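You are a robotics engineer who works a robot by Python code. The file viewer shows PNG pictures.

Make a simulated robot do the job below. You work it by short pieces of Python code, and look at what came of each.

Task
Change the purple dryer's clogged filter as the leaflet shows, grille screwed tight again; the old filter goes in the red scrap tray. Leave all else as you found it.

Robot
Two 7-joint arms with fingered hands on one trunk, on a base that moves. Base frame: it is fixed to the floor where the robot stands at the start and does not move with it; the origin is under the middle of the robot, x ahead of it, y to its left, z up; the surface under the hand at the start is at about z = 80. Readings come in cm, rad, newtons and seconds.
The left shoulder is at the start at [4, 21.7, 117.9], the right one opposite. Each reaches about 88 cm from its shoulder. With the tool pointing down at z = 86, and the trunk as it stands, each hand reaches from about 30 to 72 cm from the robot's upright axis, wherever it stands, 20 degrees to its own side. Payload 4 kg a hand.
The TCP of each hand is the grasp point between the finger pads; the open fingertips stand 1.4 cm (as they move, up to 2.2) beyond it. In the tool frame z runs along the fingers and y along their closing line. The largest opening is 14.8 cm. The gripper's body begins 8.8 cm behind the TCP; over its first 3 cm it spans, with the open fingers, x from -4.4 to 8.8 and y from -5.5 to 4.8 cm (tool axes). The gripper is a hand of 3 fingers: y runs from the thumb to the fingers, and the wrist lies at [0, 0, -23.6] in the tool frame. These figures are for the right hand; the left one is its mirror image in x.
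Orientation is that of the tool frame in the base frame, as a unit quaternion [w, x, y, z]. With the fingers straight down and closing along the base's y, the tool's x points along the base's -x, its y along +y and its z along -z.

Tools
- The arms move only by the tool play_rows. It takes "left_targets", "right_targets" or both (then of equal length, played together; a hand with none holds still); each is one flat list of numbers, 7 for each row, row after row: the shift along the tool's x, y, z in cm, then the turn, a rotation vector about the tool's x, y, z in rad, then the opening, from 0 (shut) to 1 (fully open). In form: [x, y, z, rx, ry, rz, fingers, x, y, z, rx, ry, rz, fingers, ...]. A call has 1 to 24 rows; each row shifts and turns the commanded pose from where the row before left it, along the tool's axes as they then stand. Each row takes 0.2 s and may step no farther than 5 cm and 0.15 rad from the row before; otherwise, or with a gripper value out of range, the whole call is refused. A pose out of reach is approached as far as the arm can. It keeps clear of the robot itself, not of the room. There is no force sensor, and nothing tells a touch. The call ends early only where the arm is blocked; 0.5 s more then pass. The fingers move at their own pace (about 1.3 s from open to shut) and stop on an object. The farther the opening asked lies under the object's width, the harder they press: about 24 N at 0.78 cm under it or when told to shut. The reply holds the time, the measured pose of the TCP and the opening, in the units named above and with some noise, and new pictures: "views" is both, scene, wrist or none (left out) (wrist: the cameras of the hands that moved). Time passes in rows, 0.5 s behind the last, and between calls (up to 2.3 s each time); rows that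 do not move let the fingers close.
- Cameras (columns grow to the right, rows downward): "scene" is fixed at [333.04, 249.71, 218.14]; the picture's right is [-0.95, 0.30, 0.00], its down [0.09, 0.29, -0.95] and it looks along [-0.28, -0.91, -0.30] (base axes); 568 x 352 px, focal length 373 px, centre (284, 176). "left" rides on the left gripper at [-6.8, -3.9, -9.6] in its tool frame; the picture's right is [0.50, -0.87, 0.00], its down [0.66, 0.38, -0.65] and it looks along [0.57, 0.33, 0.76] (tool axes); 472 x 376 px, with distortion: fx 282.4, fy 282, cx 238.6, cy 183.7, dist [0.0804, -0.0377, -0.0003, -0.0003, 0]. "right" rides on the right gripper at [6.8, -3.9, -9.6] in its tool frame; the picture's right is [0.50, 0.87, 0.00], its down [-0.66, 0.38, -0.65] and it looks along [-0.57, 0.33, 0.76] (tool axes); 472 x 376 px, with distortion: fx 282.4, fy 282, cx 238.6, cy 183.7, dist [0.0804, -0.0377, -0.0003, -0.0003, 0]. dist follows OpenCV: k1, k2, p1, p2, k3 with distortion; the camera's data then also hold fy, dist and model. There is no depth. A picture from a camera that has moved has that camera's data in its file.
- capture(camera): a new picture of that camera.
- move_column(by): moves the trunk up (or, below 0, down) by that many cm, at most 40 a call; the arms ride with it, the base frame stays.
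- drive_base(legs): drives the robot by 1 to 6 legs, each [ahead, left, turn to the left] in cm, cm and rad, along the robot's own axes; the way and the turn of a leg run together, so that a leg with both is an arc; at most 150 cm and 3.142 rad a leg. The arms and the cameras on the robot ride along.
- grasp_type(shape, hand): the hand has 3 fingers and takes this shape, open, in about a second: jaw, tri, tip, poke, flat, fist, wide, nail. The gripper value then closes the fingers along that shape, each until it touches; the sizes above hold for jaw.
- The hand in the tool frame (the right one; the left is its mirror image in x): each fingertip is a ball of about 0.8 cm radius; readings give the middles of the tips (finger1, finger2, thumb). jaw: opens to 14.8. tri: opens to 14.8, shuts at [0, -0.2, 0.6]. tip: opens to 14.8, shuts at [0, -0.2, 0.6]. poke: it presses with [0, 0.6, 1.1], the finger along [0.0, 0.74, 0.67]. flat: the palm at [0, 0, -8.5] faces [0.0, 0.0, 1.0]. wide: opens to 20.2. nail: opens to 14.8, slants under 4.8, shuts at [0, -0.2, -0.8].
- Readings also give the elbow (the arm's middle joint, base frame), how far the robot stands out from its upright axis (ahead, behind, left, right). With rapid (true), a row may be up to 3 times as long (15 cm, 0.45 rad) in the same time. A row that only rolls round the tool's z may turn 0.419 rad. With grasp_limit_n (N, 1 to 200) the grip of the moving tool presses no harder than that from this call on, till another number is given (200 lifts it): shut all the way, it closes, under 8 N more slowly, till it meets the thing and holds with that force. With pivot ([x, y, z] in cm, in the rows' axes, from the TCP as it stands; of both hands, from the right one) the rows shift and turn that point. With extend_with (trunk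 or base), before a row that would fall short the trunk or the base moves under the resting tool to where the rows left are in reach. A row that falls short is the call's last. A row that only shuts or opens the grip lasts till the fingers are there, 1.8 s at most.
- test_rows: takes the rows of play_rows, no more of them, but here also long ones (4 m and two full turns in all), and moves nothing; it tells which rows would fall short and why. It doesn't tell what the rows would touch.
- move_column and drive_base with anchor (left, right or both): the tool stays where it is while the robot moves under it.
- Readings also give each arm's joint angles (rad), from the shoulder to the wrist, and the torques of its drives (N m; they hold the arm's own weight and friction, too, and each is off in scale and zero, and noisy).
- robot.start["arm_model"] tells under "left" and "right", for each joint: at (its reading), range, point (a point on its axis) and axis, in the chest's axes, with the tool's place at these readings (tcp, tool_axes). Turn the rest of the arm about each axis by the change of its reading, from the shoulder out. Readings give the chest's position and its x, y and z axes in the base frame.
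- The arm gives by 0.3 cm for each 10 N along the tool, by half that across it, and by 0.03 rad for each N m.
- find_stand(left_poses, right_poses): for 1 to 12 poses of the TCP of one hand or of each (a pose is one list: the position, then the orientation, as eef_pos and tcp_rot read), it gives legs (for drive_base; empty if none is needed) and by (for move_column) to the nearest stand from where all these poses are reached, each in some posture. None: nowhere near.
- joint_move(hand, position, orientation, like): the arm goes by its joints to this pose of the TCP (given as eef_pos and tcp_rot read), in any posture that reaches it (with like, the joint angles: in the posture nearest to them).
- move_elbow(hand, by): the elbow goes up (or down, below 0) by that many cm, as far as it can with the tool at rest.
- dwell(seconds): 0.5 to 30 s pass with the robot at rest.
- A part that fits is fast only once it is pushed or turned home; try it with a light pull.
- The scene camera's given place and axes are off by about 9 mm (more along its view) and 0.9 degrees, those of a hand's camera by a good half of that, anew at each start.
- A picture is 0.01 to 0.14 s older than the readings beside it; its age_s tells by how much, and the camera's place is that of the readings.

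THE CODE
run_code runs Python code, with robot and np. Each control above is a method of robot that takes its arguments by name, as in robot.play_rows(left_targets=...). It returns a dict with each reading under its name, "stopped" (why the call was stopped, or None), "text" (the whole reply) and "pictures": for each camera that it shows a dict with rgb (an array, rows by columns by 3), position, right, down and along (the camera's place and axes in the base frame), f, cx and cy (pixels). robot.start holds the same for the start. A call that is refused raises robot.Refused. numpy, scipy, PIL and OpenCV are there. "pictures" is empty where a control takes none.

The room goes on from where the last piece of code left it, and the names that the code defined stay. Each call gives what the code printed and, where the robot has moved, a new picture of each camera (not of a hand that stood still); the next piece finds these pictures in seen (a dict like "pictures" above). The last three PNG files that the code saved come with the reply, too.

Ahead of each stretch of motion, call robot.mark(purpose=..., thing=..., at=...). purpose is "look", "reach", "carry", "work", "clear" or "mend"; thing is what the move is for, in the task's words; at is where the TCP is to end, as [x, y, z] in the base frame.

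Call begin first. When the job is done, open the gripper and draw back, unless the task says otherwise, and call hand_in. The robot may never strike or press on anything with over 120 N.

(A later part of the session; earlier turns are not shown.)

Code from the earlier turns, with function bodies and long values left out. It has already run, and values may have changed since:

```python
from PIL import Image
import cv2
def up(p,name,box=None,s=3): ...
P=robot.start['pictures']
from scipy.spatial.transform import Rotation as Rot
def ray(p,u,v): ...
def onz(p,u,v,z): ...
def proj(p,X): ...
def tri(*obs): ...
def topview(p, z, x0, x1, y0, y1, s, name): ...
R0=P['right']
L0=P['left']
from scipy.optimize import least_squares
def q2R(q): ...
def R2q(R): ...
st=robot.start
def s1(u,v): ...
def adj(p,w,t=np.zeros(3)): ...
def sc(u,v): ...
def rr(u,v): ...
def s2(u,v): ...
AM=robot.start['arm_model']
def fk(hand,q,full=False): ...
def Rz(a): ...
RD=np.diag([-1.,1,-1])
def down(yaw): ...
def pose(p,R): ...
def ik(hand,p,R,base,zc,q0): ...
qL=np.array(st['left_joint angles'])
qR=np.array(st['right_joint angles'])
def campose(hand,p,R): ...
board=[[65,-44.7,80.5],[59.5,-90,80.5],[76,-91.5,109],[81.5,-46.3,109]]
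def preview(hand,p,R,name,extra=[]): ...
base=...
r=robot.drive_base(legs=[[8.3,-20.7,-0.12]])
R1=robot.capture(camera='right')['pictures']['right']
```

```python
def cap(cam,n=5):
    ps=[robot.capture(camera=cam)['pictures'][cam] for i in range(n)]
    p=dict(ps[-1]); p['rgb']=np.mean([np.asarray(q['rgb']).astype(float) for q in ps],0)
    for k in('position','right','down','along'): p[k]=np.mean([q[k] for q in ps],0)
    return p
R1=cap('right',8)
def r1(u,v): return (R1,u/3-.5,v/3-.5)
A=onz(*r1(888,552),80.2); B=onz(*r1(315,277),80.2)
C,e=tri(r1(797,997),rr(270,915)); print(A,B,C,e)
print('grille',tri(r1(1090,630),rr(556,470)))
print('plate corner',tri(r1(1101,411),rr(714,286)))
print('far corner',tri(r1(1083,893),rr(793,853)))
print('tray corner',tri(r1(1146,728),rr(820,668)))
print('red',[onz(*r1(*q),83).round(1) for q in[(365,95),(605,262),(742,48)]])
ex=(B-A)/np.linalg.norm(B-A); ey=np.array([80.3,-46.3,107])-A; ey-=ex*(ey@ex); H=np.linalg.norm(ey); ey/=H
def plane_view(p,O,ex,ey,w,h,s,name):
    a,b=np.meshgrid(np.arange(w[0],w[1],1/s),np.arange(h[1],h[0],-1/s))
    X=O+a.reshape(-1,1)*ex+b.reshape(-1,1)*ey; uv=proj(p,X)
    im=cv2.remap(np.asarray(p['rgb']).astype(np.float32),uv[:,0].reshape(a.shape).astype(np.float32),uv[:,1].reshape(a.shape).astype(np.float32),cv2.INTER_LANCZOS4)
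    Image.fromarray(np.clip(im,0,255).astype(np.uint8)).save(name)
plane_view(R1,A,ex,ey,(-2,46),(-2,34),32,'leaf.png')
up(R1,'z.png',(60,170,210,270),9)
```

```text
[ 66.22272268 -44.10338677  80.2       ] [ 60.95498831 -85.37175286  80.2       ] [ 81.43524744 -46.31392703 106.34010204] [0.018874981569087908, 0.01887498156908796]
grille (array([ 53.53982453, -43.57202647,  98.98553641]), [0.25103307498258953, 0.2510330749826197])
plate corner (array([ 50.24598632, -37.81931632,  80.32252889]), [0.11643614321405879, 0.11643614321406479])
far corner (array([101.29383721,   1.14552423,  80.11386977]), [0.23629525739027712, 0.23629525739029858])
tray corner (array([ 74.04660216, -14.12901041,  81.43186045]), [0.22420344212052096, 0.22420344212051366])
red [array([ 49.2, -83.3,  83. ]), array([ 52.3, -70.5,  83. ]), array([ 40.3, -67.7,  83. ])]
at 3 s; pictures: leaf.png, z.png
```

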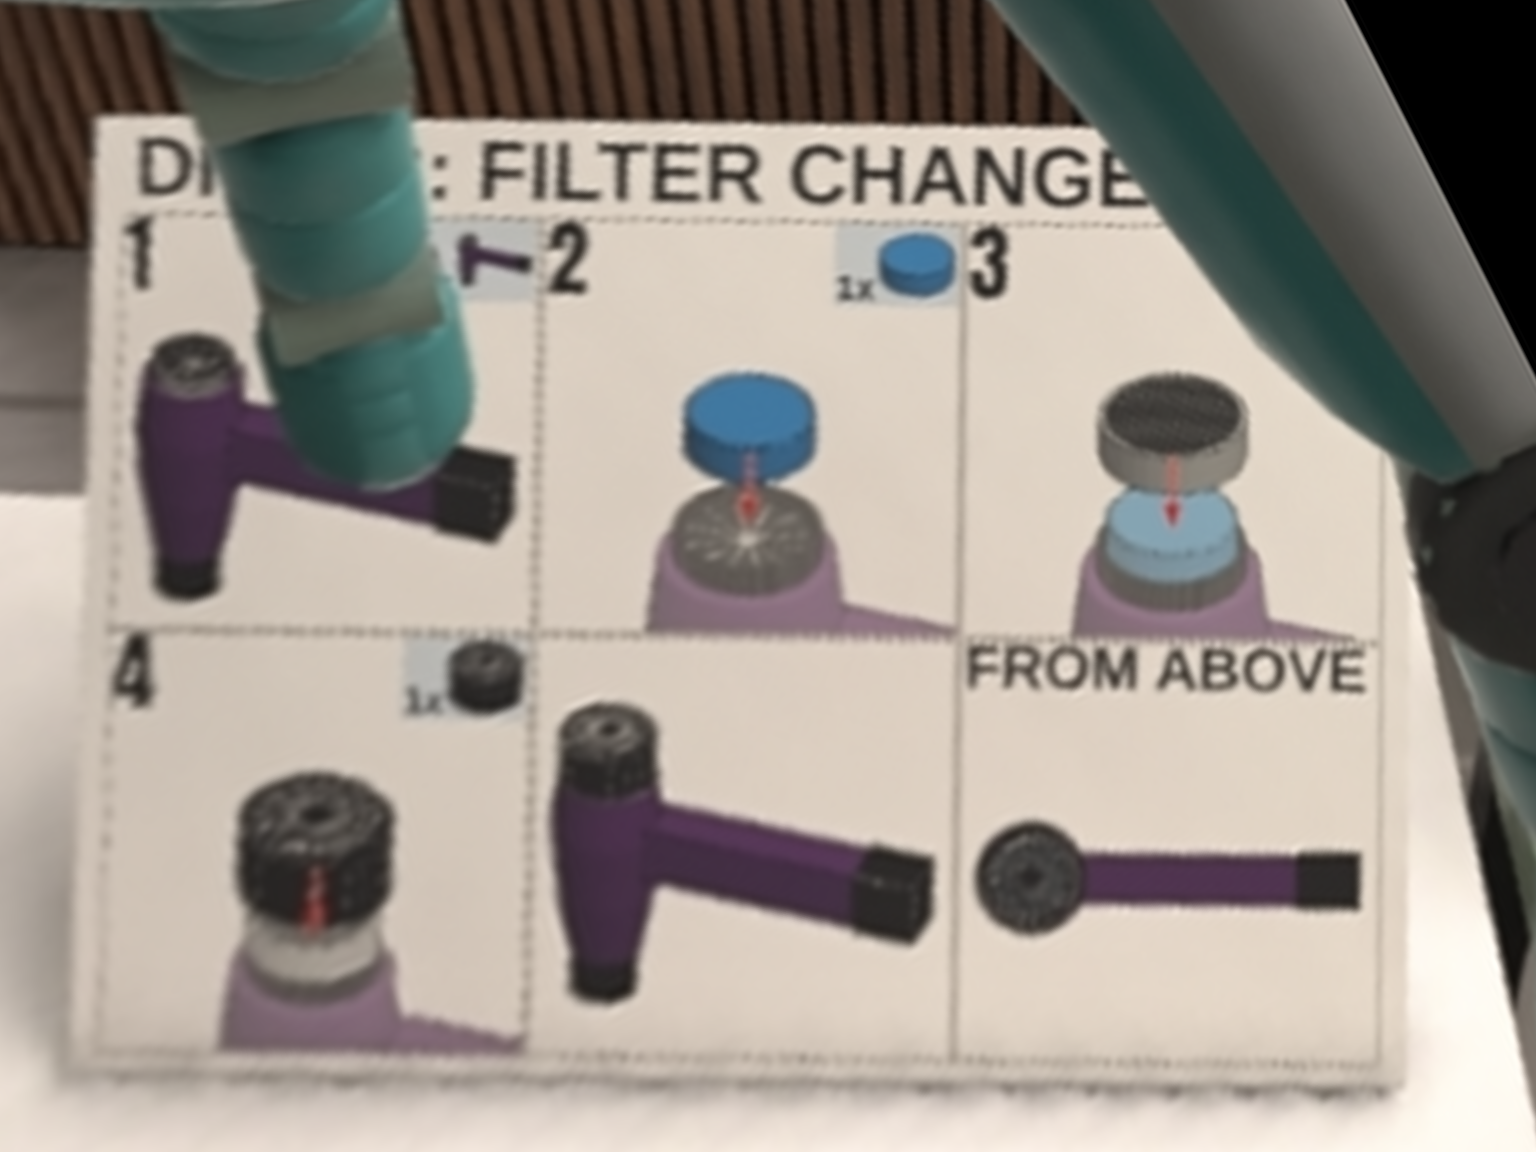

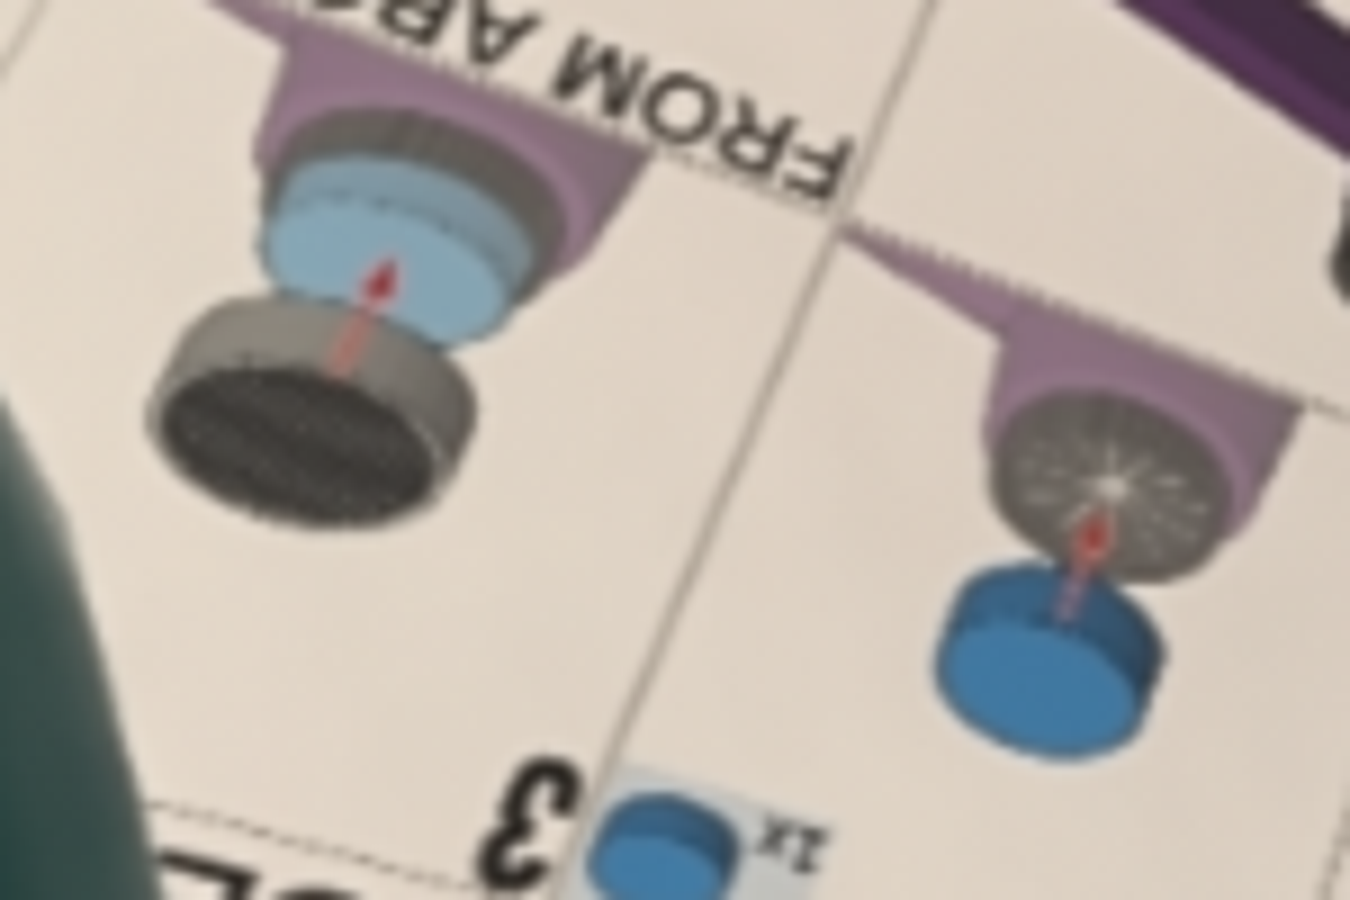

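```python
def circ(c,r,n=72):
    a=np.linspace(0,2*np.pi,n,endpoint=False); return np.array(c)+r*np.stack([np.cos(a),np.sin(a),0*a],1)
def overlay(p,box,s,curves,gamma=0.7):
    im=(255*(np.clip(np.asarray(p['rgb']),0,255)/255.)**gamma).astype(np.uint8)
    im=Image.fromarray(im).crop(box); im=np.array(im.resize((im.width*s,im.height*s),Image.BICUBIC))
    cols=[(255,255,0),(0,255,255),(255,0,0),(0,255,0),(255,0,255),(255,128,0)]
    for i,c in enumerate(curves):
        for u,v in proj(p,c):
            cv2.circle(im,(int(round((u+.5-box[0])*s-.5)),int(round((v+.5-box[1])*s-.5))),1,cols[i%6],-1)
    return im
def side(ims,name):
    h=max(i.shape[0] for i in ims)
    Image.fromarray(np.hstack([np.pad(i,((0,h-i.shape[0]),(0,4),(0,0))) for i in ims])).save(name)
G=np.array([53.5,-43.55,99.0])
cv=[circ(G,2.9),circ(G-[0,0,3.2],2.9)]
side([overlay(R0,(150,110,225,185),10,cv),overlay(R1,(320,160,395,235),10,cv)],'o.png')
print('handle end top',tri(r1(765,385),rr(150,100)))
F=np.array([64.8,-16.9,82.0])
side([overlay(R0,(260,172,310,222),14,[circ(F,2.2),circ(F-[0,0,1.5],2.2)]),overlay(R1,(370,195,420,245),14,[circ(F,2.2)])],'o2.png')
```

```text
handle end top (array([ 50.49392969, -62.06325818,  92.34046125]), [0.42426718337275987, 0.42426718337275915])
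at 3 s; pictures: o.png, o2.png
```

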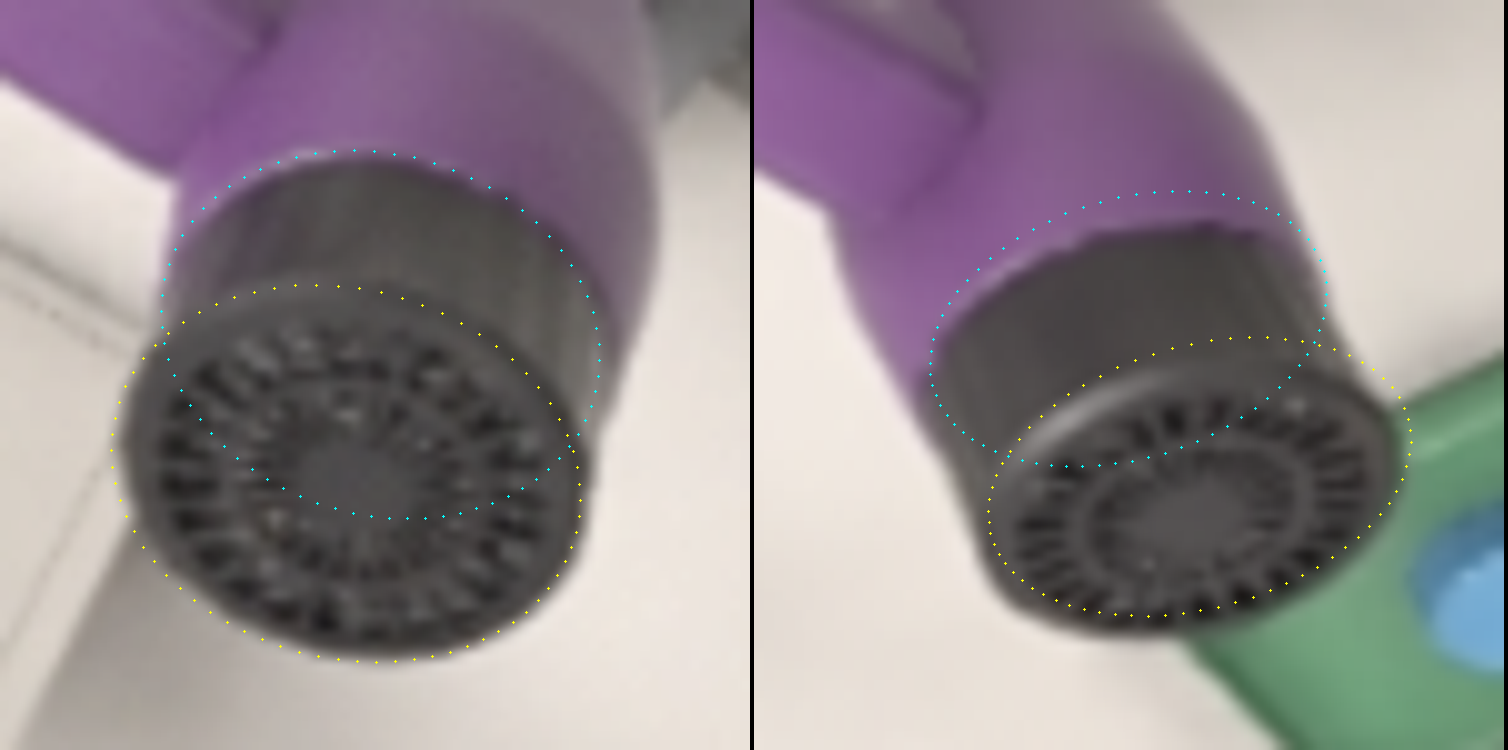

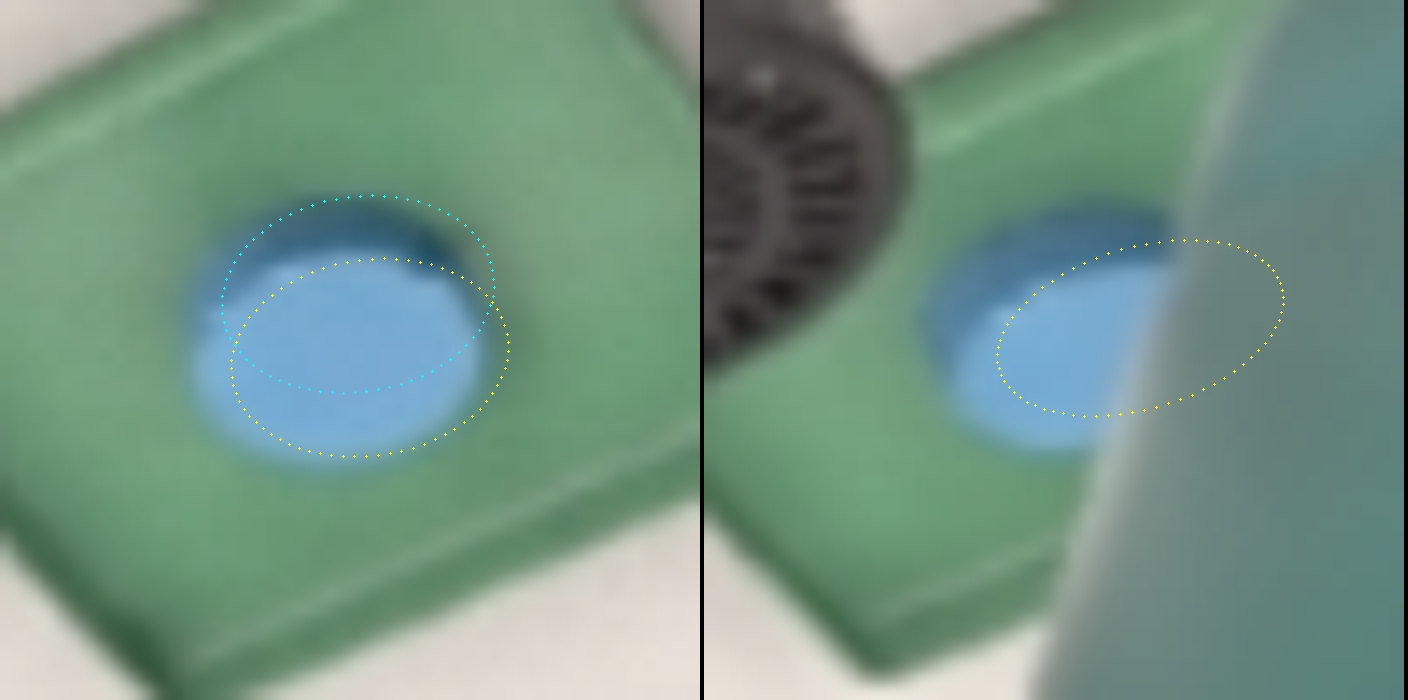

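```python
from scipy.interpolate import CubicSpline, PchipInterpolator
def state(n=4):
    rs=[robot.capture(camera='scene') for i in range(n)]
    return rs
x=robot.capture(camera='scene'); print(list(x.keys()))
CMD={}
def yaw_of(R):
    M=R@RD.T; return np.arctan2(M[1,0],M[0,0])
for h in('left','right'):
    CMD[h]=dict(p=np.array(r[h+'_eef_pos'],float),R=q2R(r[h+'_tcp_rot']),g=1.0)
def make_rows(hand,poses):
    p,R=CMD[hand]['p'].copy(),CMD[hand]['R'].copy(); out=[]
    for P_,R_,g in poses:
        d=R.T@(np.array(P_)-p); w=Rot.from_matrix(R.T@R_).as_rotvec()
        out+= [float(v) for v in d]+[float(v) for v in w]+[float(np.clip(g,0,1))]
        p,R=np.array(P_,float),R_
    return out
def path(hand,wps,R1=None,g1=None,n=None,step=3.5,dyaw=None,turn=(0,1),grip=(0,1),ease=0.5):
    c=CMD[hand]; pts=np.array([c['p']]+[np.array(w,float) for w in wps])
    s=np.r_[0,np.cumsum(np.maximum(np.linalg.norm(np.diff(pts,axis=0),axis=1),1e-6))]
    sp=PchipInterpolator(s/s[-1],pts)
    if R1 is None: R1=c['R']
    if g1 is None: g1=c['g']
    if dyaw is None: dyaw=(yaw_of(R1)-yaw_of(c['R'])+np.pi)%(2*np.pi)-np.pi
    wres=Rot.from_matrix(R1@(Rz(dyaw)@c['R']).T).as_rotvec()
    N=n or 1
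    while True:
        out=[]
        for i in range(1,N+1):
            t=i/N; e=(1-ease)*t+ease*(3*t*t-2*t**3)
            k=np.clip((t-turn[0])/(turn[1]-turn[0]),0,1); kg=np.clip((t-grip[0])/(grip[1]-grip[0]),0,1)
            out.append((sp(e),Rot.from_rotvec(wres*k).as_matrix()@Rz(dyaw*k)@c['R'],c['g']+(g1-c['g'])*kg))
        a=np.array(make_rows(hand,out)).reshape(-1,7)
        if np.linalg.norm(a[:,:3],axis=1).max()<=step and np.linalg.norm(a[:,3:6],axis=1).max()<=0.147: return out
        N+=1
def brief(r,hands):
    print('t',r['clock'],'stopped',r['stopped'])
    for h in hands:
        R=q2R(r[h+'_tcp_rot'])
        print(h,'pos',r[h+'_eef_pos'],'cmd',CMD[h]['p'].round(2),'yaw %.3f'%yaw_of(R),'roterr',Rot.from_matrix(R@CMD[h]['R'].T).as_rotvec().round(3),'open',r[h+'_opening'])
        print('  tips',r[h+'_fingertips'],'\n  q',r[h+'_joint angles'],'\n  tau',r[h+'_joint torques'])
def play(L=None,Rr=None,test=False,**kw):
    d={h:v for h,v in(('left',L),('right',Rr)) if v is not None}
    n=max(len(v) for v in d.values())
    d={h:list(v)+[v[-1]]*(n-len(v)) for h,v in d.items()}
    if test:
        t=robot.test_rows(**{h+'_targets':make_rows(h,v) for h,v in d.items()}); print(n,t['text']); return t
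    for i in range(0,n,24):
        res=robot.play_rows(**{h+'_targets':make_rows(h,v[i:i+24]) for h,v in d.items()},**kw)
        for h,v in d.items():
            P_,R_,g=v[i:i+24][-1]; CMD[h]=dict(p=np.array(P_,float),R=R_,g=g)
        if res['stopped']: print(res['text']); break
    brief(res,d); return res
pl=path('left',[[53.5,-43.55,105.5]],down(-2.0),g1=0.62)
play(L=pl,test=True)
```

```text
['stopped', 'text', 'taken', 'pictures']
13 every row is in reach
left fingertips at the last pose, as now bent (base frame): [[54.1, -51.7, 105.0], [60.0, -38.8, 105.0], [45.9, -40.2, 105.0]]
at 3 s; pictures: scene
```

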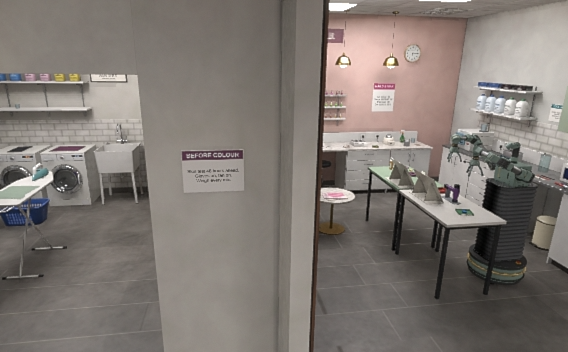

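```python
robot.mark(purpose='reach',thing='grille',at=[53.5,-43.55,104.5])
pl=path('left',[[53.5,-43.55,104.5]],down(-2.0),g1=0.65)
r=play(L=pl)
L2=cap('left'); R2=cap('right')
cv=[circ(G,2.9),circ(G-[0,0,3.1],2.9)]
side([overlay(L2,(100,40,380,320),3,cv),overlay(R2,(280,110,440,280),5,cv)],'o.png')
```

```text
t 6.4 stopped None
left pos [53.34, -43.7, 104.67] cmd [ 53.5  -43.55 104.5 ] yaw -2.001 roterr [ 0.002  0.001 -0.001] open 9.5
  tips [[-4.78, 2.77, 0.63], [4.78, 2.84, 0.64], [-0.05, -5.56, 0.66]] 
  q [1.888, -0.281, -1.726, 0.988, -1.777, 1.866, -2.805] 
  tau [17.31, 5.24, 5.65, -1.13, 0.22, 0.1, -0.15]
at 6 s; pictures: scene, left, o.png
```

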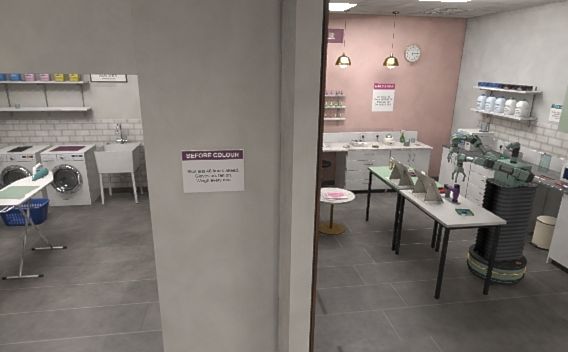

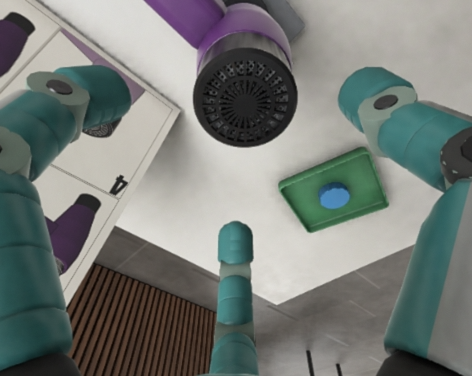

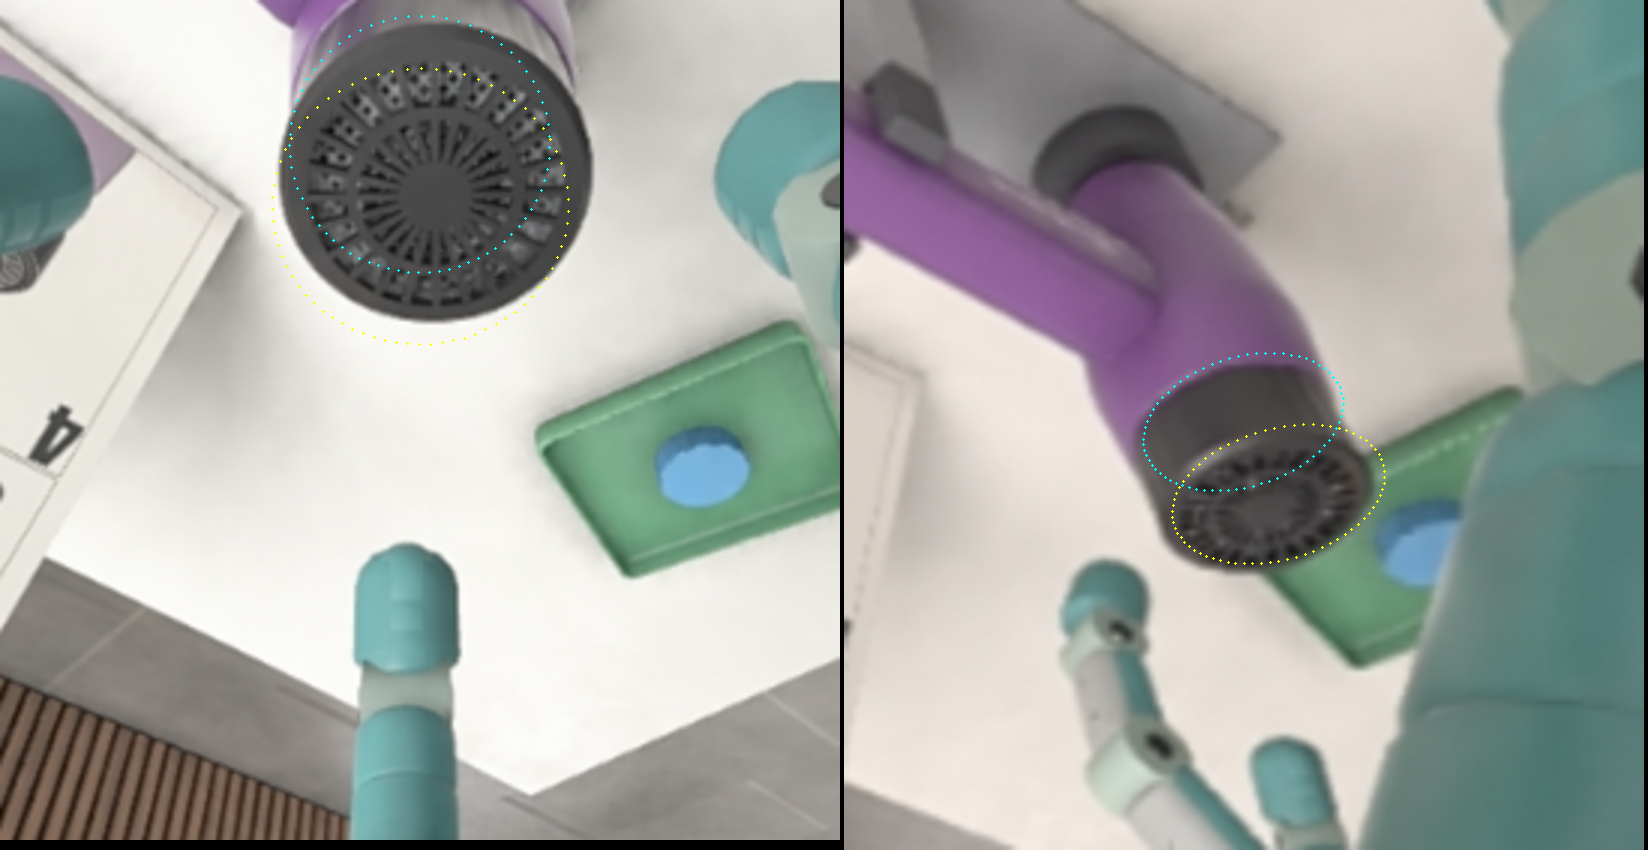

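```python
def sphere_outline(p,c,rad,n=60):
    o=np.array(p['position']); d=np.array(c)-o; D=np.linalg.norm(d); d/=D
    a=np.cross(d,[0.3,0.2,1]); a/=np.linalg.norm(a); b=np.cross(d,a)
    t=np.linspace(0,2*np.pi,n,endpoint=False); rr_=rad*np.sqrt(1-(rad/D)**2)
    return np.array(c)-d*rad*rad/D+rr_*(np.outer(np.cos(t),a)+np.outer(np.sin(t),b))
def toolcam(hand,rgb):
    s=1 if hand=='right' else -1
    R00=q2R(st[hand+'_tcp_rot']); C=P[hand]; c=dict(C); c['rgb']=rgb
    c['position']=R00.T@(np.array(C['position'])-np.array(st[hand+'_eef_pos']))
    for k in('right','down','along'): c[k]=R00.T@np.array(C[k])
    return c
TL=toolcam('left',L2['rgb']); print({k:np.round(TL[k],3) for k in('position','right','down','along')})
TR=toolcam('right',R1['rgb']); print({k:np.round(TR[k],3) for k in('position','right','down','along')})
tipsL2=r['left_fingertips']
cv=[sphere_outline(TL,t,0.8) for t in tipsL2]
side([overlay(TL,(50,50,150,150),5,cv),overlay(TL,(195,205,275,305),5,cv),overlay(TL,(325,50,425,150),5,cv)],'o.png')
TL0=toolcam('left',L0['rgb']); cv=[sphere_outline(TL0,t,0.8) for t in st['left_fingertips']]
side([overlay(TL0,(0,10,100,110),5,cv),overlay(TL0,(195,235,275,335),5,cv),overlay(TL0,(372,10,472,110),5,cv)],'o2.png')
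cv=[sphere_outline(TR,t,0.8) for t in st['right_fingertips']]
side([overlay(TR,(0,20,100,120),5,cv),overlay(TR,(195,235,275,335),5,cv),overlay(TR,(372,20,472,120),5,cv)],'o3.png')
```

```text
{'position': array([-6.893, -3.844, -9.564]), 'right': array([ 0.501, -0.866, -0.001]), 'down': array([ 0.654,  0.38 , -0.654]), 'along': array([0.567, 0.327, 0.757])}
{'position': array([ 6.67 , -4.011, -9.668]), 'right': array([0.499, 0.867, 0.001]), 'down': array([-0.655,  0.378, -0.655]), 'along': array([-0.568,  0.326,  0.756])}
at 6 s; pictures: o.png, o2.png, o3.png
```

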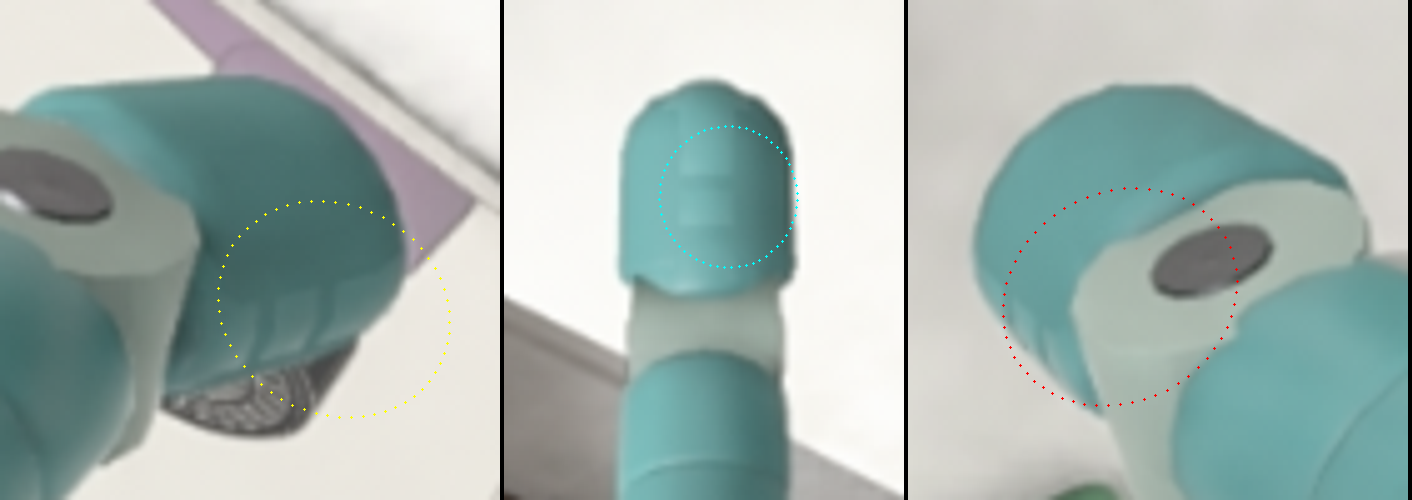

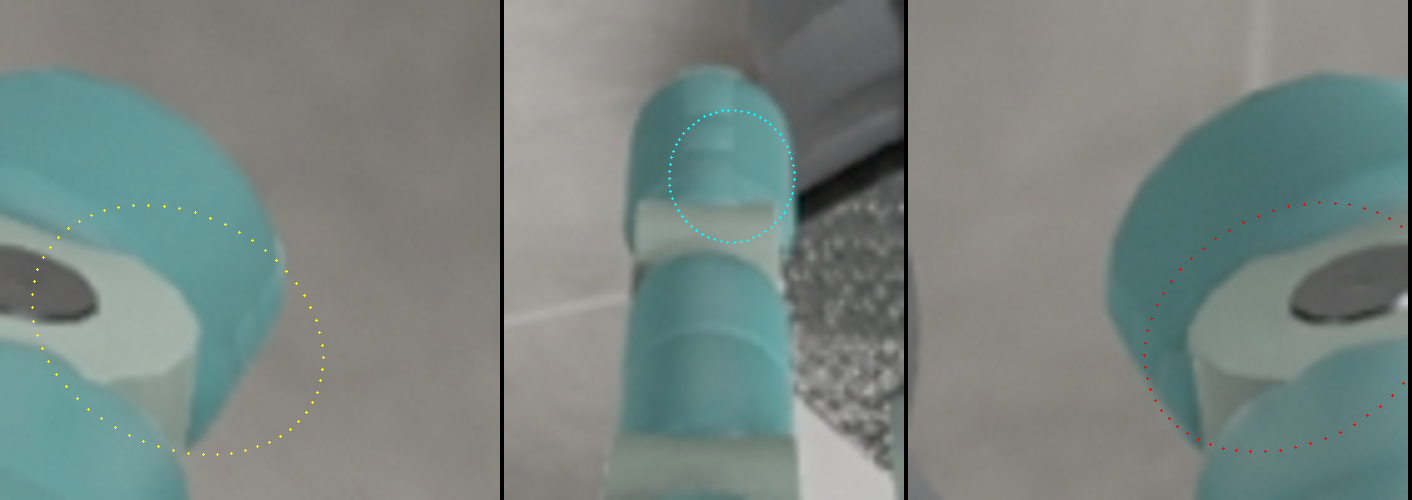

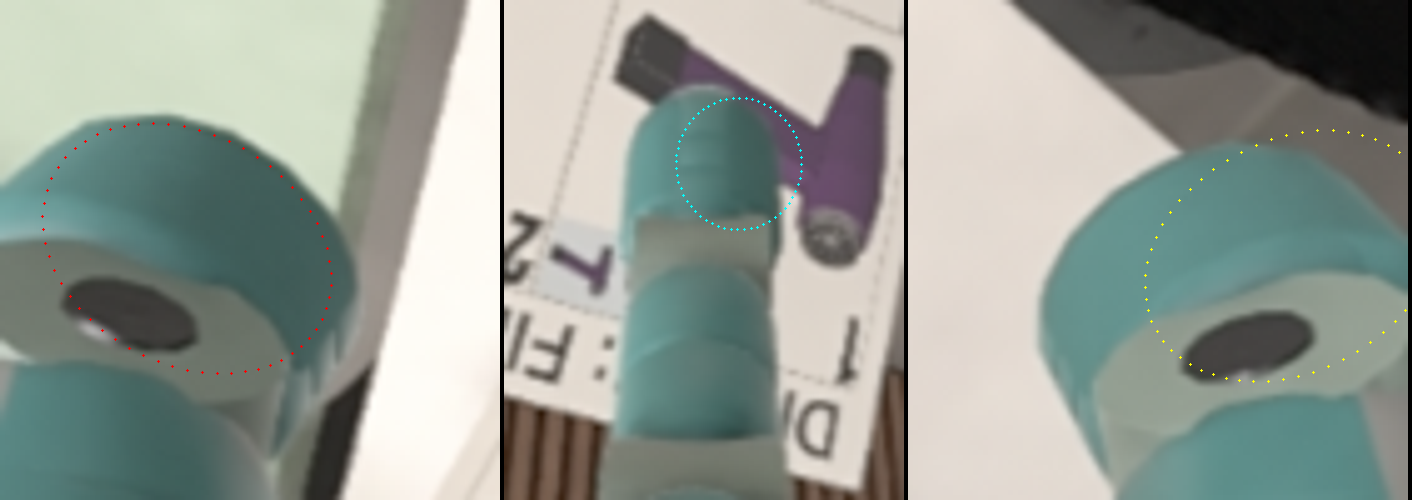

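```python
from scipy.ndimage import map_coordinates, gaussian_filter
def edge_pts(p,c,rad,n=72,w=6,feat=None,sign=1,sel=None):
    # search along outward picture normals for the strongest step of feat
    img=np.asarray(p['rgb']).astype(float); f=img.mean(2) if feat is None else feat(img); f=gaussian_filter(f,0.6)
    uv=proj(p,circ(c,rad,n)); ctr=uv.mean(0); out=[]
    for i in range(n):
        t=uv[(i+1)%n]-uv[i-1]; nn=np.array([t[1],-t[0]]); nn/=np.linalg.norm(nn)
        if nn@(uv[i]-ctr)<0: nn=-nn
        s=np.arange(-w,w+.01,0.1); q=uv[i]+s[:,None]*nn
        g=np.gradient(map_coordinates(f,[q[:,1],q[:,0]],order=3,mode='nearest'))*sign*10
        k=np.argmax(g)
        if 0<k<len(s)-1 and (sel is None or sel(q[k],g[k])): out.append([*q[k],g[k]])
    return np.array(out)
def rim_res(p,E,c,rad):
    return np.array([np.linalg.norm(onz(p,u,v,c[2])[:2]-c[:2])-rad for u,v in E[:,:2]])
def fit_rim(p,E,z=None,rad=None,x0=None):
    def f(x): return rim_res(p,E,np.array([x[0],x[1],z if z is not None else x[2]]),rad if rad is not None else x[2])
    s=least_squares(f,x0,loss='soft_l1',f_scale=0.03); return s.x.round(3),float(np.median(abs(s.fun)).round(3)),len(E)
c0=onz(L2,245.5,97,99)
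EL=edge_pts(L2,c0,2.9,sel=lambda q,g:g>30); print('L2',fit_rim(L2,EL,z=99,x0=[*c0[:2],2.9]),fit_rim(L2,EL,rad=2.88,x0=[*c0[:2],99]))
E0=edge_pts(R0,G,2.9,w=3,sel=lambda q,g:g>30); print('R0',fit_rim(R0,E0,z=99,x0=[*G[:2],2.9]))
E1=edge_pts(R2,G+[.2,-.2,0],2.9,w=4,sel=lambda q,g:g>12 and q[1]>205); print('R2',fit_rim(R2,E1,z=99,x0=[*G[:2],2.9]))
print('hubs',onz(L2,245.3,104.5,99),onz(R0,150+36.5-.5,110+48-.5,99),onz(R2,280+(1272-844)/5-.5,110+510/5-.5,99))
Lc=adj(L2,np.zeros(3),0.25*np.array(L2['right'])+0.4*np.array(L2['down']))
print('L2 corrected',fit_rim(Lc,EL,z=99,x0=[*c0[:2],2.9]),fit_rim(Lc,EL,rad=2.88,x0=[*c0[:2],99]))
print(L2['position'],L2['right'],L2['down'])
```

```text
L2 (array([ 52.807, -43.693,   2.99 ]), 0.004, 45) (array([ 52.599, -43.857,  99.567]), 0.004, 45)
R0 (array([ 53.37 , -43.48 ,   2.939]), 0.013, 46)
R2 (array([ 53.924, -43.659,   2.958]), 0.027, 40)
hubs [ 52.83026586 -43.62631911  99.        ] [ 53.33538774 -43.3968689   99.        ] [ 53.98317286 -43.33815597  99.        ]
L2 corrected (array([ 53.005, -43.238,   3.04 ]), 0.004, 45) (array([ 52.701, -43.479,  99.829]), 0.004, 45)
[ 47.13 -48.17 114.45] [-0.5791  0.8153  0.0011] [0.6174 0.4376 0.6537]
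at 6 s; pictures: none, as the robot has not moved
```

```python
robot.mark(purpose='reach',thing='grille',at=[52.9,-43.35,98.2])
pl=path('left',[[52.95,-43.37,101.5],[52.9,-43.35,98.2]],g1=0.56,step=2.0)
r=play(L=pl)
L3=cap('left',3)
up(L3,'l.png',None,2)
R3=cap('right',3); up(R3,'r.png',(280,110,440,280),5)
```

```text
t 7.6 stopped None
left pos [52.78, -43.44, 98.18] cmd [ 52.9  -43.35  98.2 ] yaw -2.001 roterr [ 0.002  0.001 -0.001] open 8.15
  tips [[-4.12, 2.38, 0.61], [4.15, 2.41, 0.54], [-0.02, -4.91, 0.62]] 
  q [1.765, -0.255, -1.733, 1.093, -1.857, 1.772, -2.679] 
  tau [16.86, 3.4, 5.5, -0.79, 0.22, -0.02, -0.13]
at 8 s; pictures: scene, left, l.png, r.png
```

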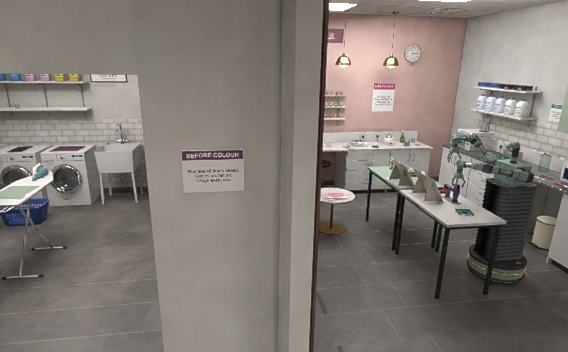

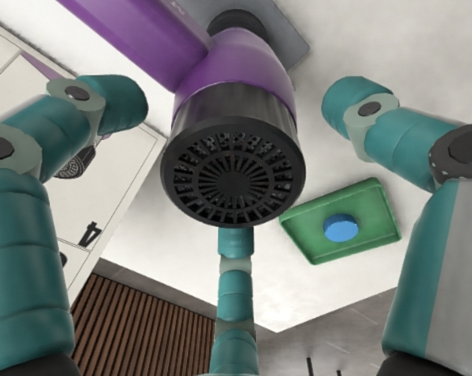

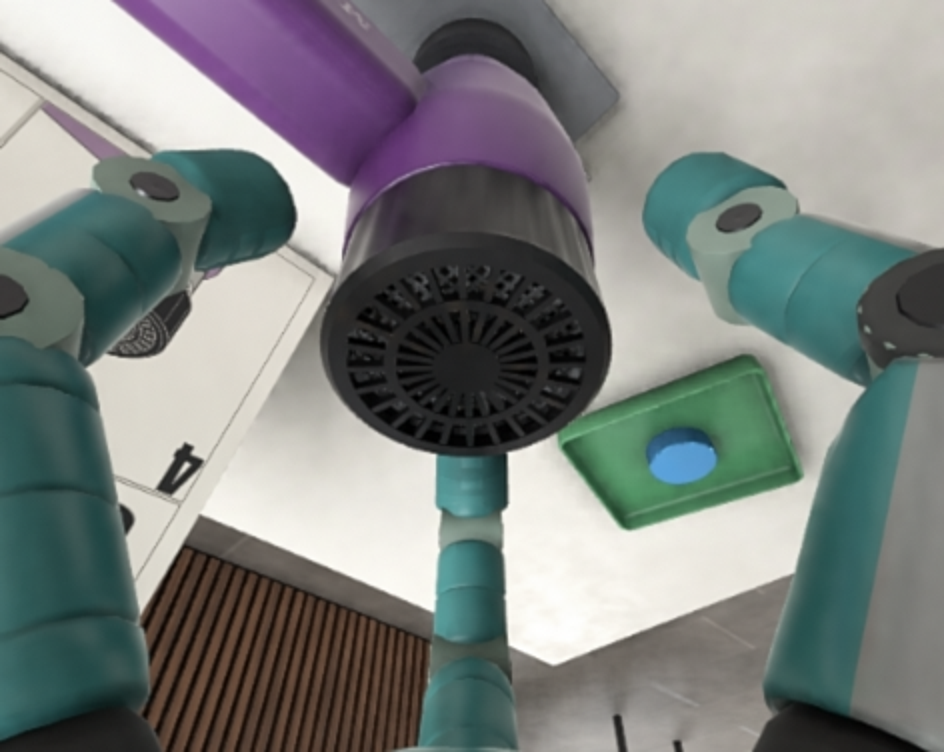

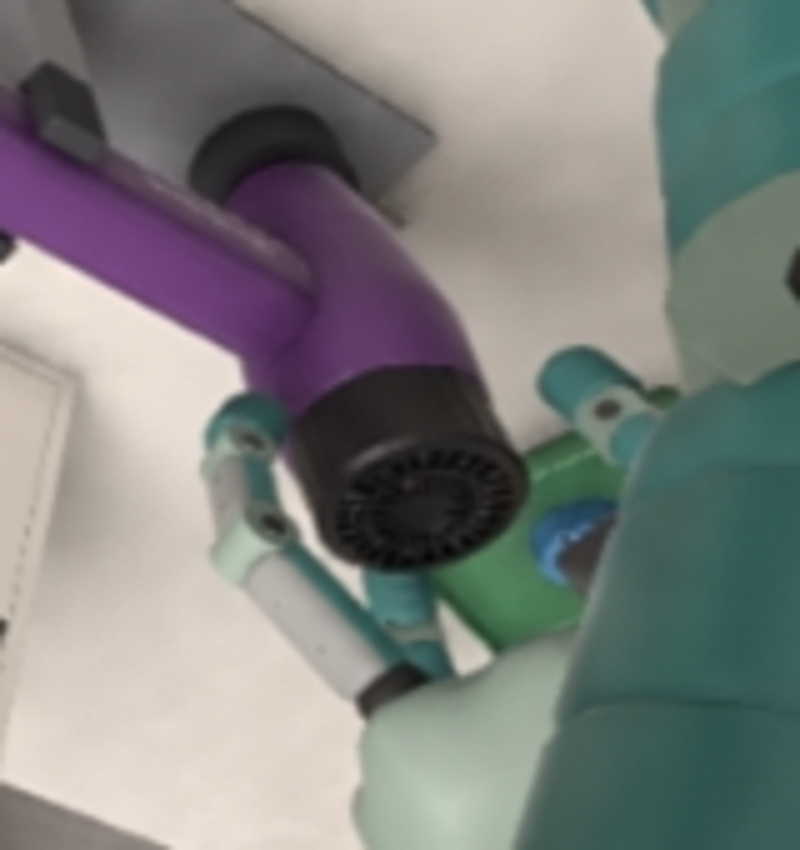

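```python
def hold(hand,g,n=1): return [(CMD[hand]['p'].copy(),CMD[hand]['R'].copy(),g)]*n
def tipcircle(t):
    t=np.array(t)[:,:2]; A=2*(t[1:]-t[0]); b=(t[1:]**2).sum(1)-(t[0]**2).sum(); c=np.linalg.solve(A,b)
    return c,float(np.linalg.norm(t[0]-c))
def axis_from(r,h):
    c,rad=tipcircle(r[h+'_fingertips']); z=np.mean([t[2] for t in r[h+'_fingertips']])
    w=np.array(r[h+'_eef_pos'])+q2R(r[h+'_tcp_rot'])@np.array([*c,z]); print('tip circle (tool)',c.round(3),'radius',round(rad,3),'base',w.round(2)); return c,rad,w
robot.mark(purpose='reach',thing='grille',at=[52.9,-43.35,98.2])
r=play(L=hold('left',0.0),grasp_limit_n=8)
axis_from(r,'left')
L4=cap('left',3); up(L4,'l.png',None,2)
```

```text
t 9.4 stopped None
left pos [52.77, -43.45, 98.16] cmd [ 52.9  -43.35  98.2 ] yaw -2.001 roterr [ 0.002  0.001 -0.001] open 5.46
  tips [[-3.0, 1.66, 0.59], [3.17, 1.92, 0.59], [-0.05, -3.41, 0.55]] 
  q [1.765, -0.255, -1.733, 1.093, -1.857, 1.772, -2.679] 
  tau [17.09, 3.79, 6.34, -0.73, 0.11, -0.06, -0.15]
tip circle (tool) [0.156 0.103] radius 3.519 base [ 52.93 -43.35  97.58]
at 9 s; pictures: scene, left, l.png
```

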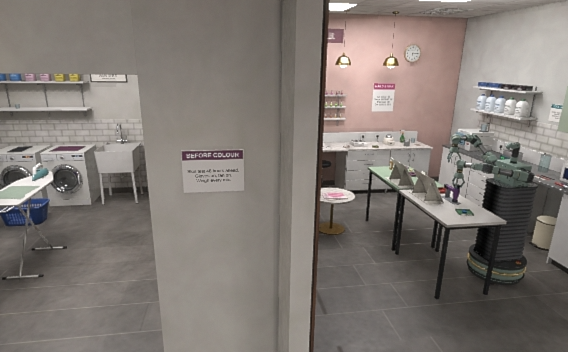

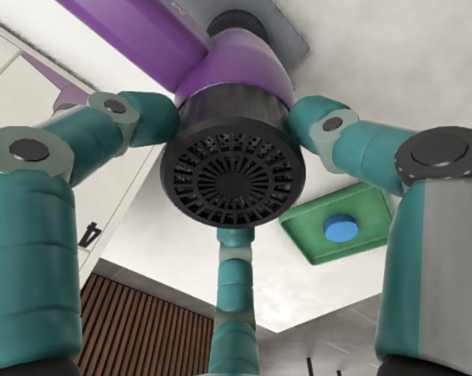

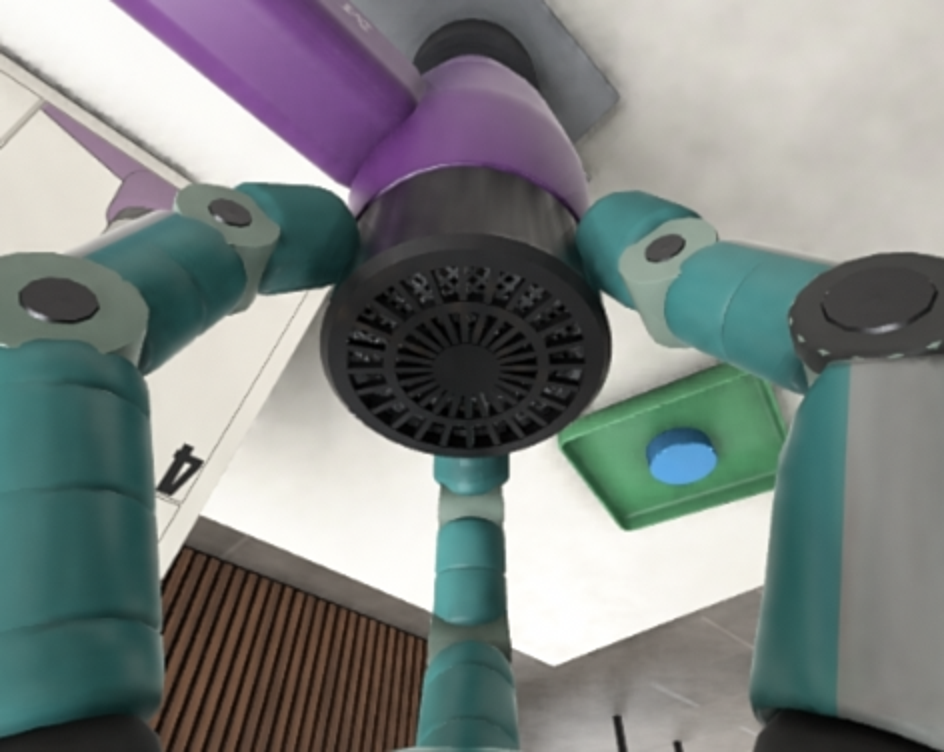

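```python
offL=np.array([0.156,0.103,0])
def screw(hand,off,ang,dz,step=0.146,g=None):
    c=CMD[hand]; ax=c['p']+c['R']@off; n=int(np.ceil(abs(ang)/step)); out=[]
    for i in range(1,n+1):
        R=Rz(ang*i/n)@c['R']; out.append((ax+[0,0,dz*i/n]-R@off,R,c['g'] if g is None else g))
    return out
robot.mark(purpose='work',thing='grille',at=[52.9,-43.35,98.3])
r=play(L=hold('left',0.0,2)+screw('left',offL,1.6,0.07),grasp_limit_n=200)
axis_from(r,'left')
L5=cap('left',3); R5=cap('right',3)
side([overlay(L4,(130,60,340,260),3,[]),overlay(L5,(130,60,340,260),3,[])],'o.png')
side([overlay(R3,(280,110,440,280),4,[]),overlay(R5,(280,110,440,280),4,[])],'o2.png')
```

```text
t 12.6 stopped None
left pos [52.93, -43.5, 98.33] cmd [ 53.16 -43.41  98.27] yaw -0.399 roterr [ 0.002 -0.     0.001] open 5.38
  tips [[-2.98, 1.66, 0.54], [3.09, 1.69, 0.48], [-0.01, -3.29, 0.41]] 
  q [1.703, -0.251, -1.639, 1.087, -2.007, 1.868, -1.112] 
  tau [19.36, 3.53, 7.36, -1.02, 0.12, 0.26, -0.12]
tip circle (tool) [0.063 0.12 ] radius 3.41 base [ 52.92 -43.36  97.85]
at 13 s; pictures: scene, left, o.png, o2.png
```

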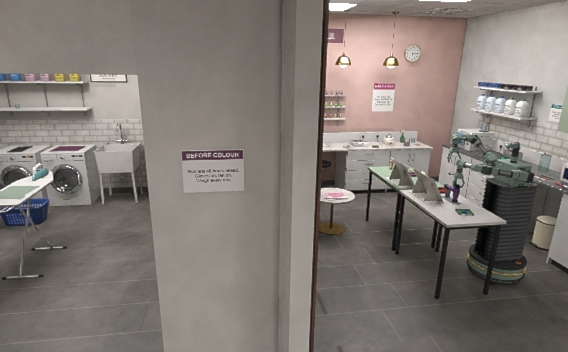

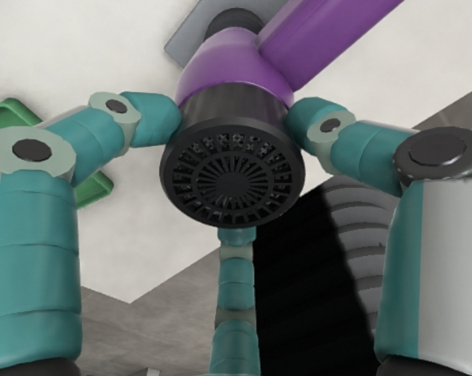

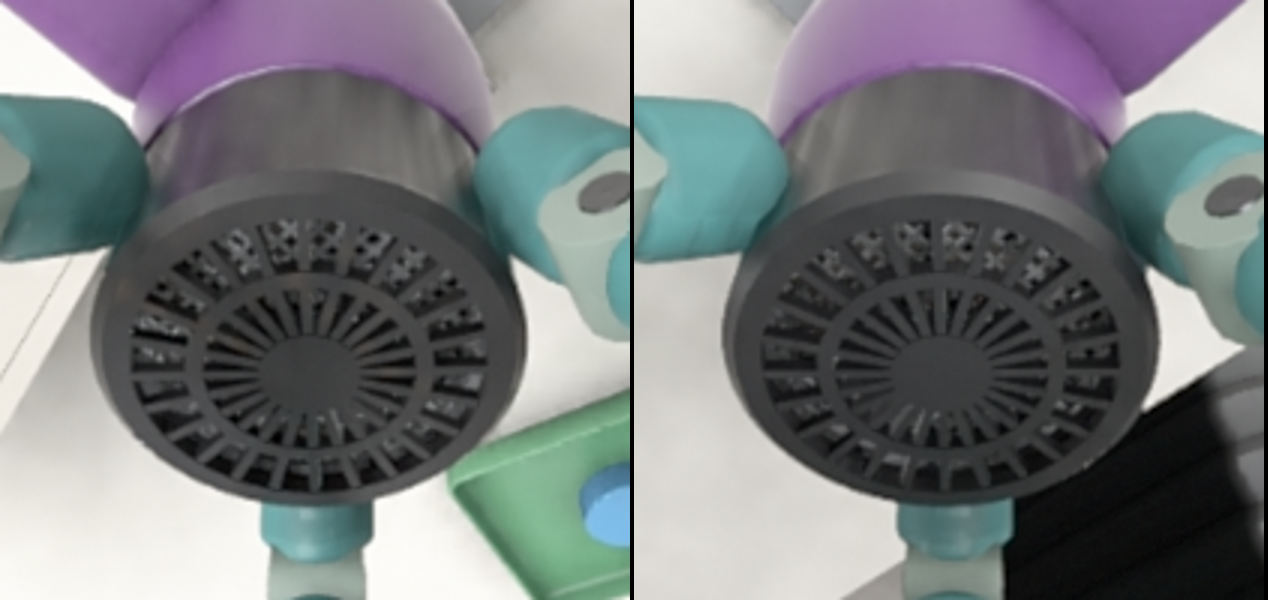

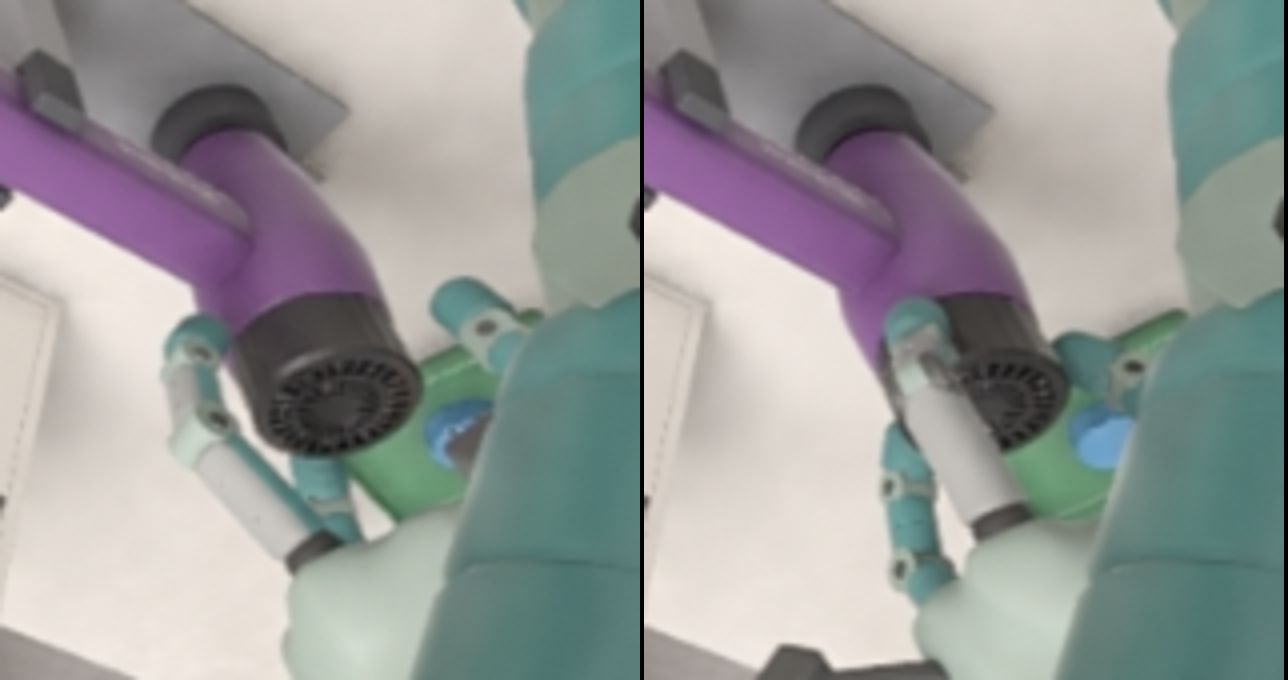

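```python
offL=np.array([0.10,0.115,0])
robot.mark(purpose='work',thing='grille',at=[52.9,-43.35,98.5])
pl=screw('left',offL,3.5,0.2)
t=play(L=pl,test=True)
r=play(L=pl)
axis_from(r,'left')
L6=cap('left',3); R6=cap('right',3)
side([overlay(L5,(130,20,340,260),3,[]),overlay(L6,(130,20,340,260),3,[])],'o.png')
side([overlay(R3,(280,110,440,280),4,[]),overlay(R6,(280,110,440,280),4,[])],'o2.png')
```

```text
24 every row is in reach
left fingertips at the last pose, as now bent (base frame): [[49.7, -44.7, 98.2], [55.8, -44.9, 98.2], [52.9, -39.8, 98.2]]
t 17.8 stopped None
left pos [52.86, -42.99, 98.48] cmd [ 53.02 -43.14  98.47] yaw 3.104 roterr [0.    0.004 0.004] open 5.31
  tips [[-3.02, 1.82, 0.62], [3.18, 1.73, 0.64], [-0.01, -3.19, 0.5]] 
  q [1.55, -0.248, -1.377, 1.114, -2.429, 2.157, 2.251] 
  tau [19.3, 1.08, 6.67, 1.43, 0.3, 0.19, -0.18]
tip circle (tool) [0.058 0.26 ] radius 3.451 base [ 52.91 -43.25  97.89]
at 18 s; pictures: scene, left, o.png, o2.png
```

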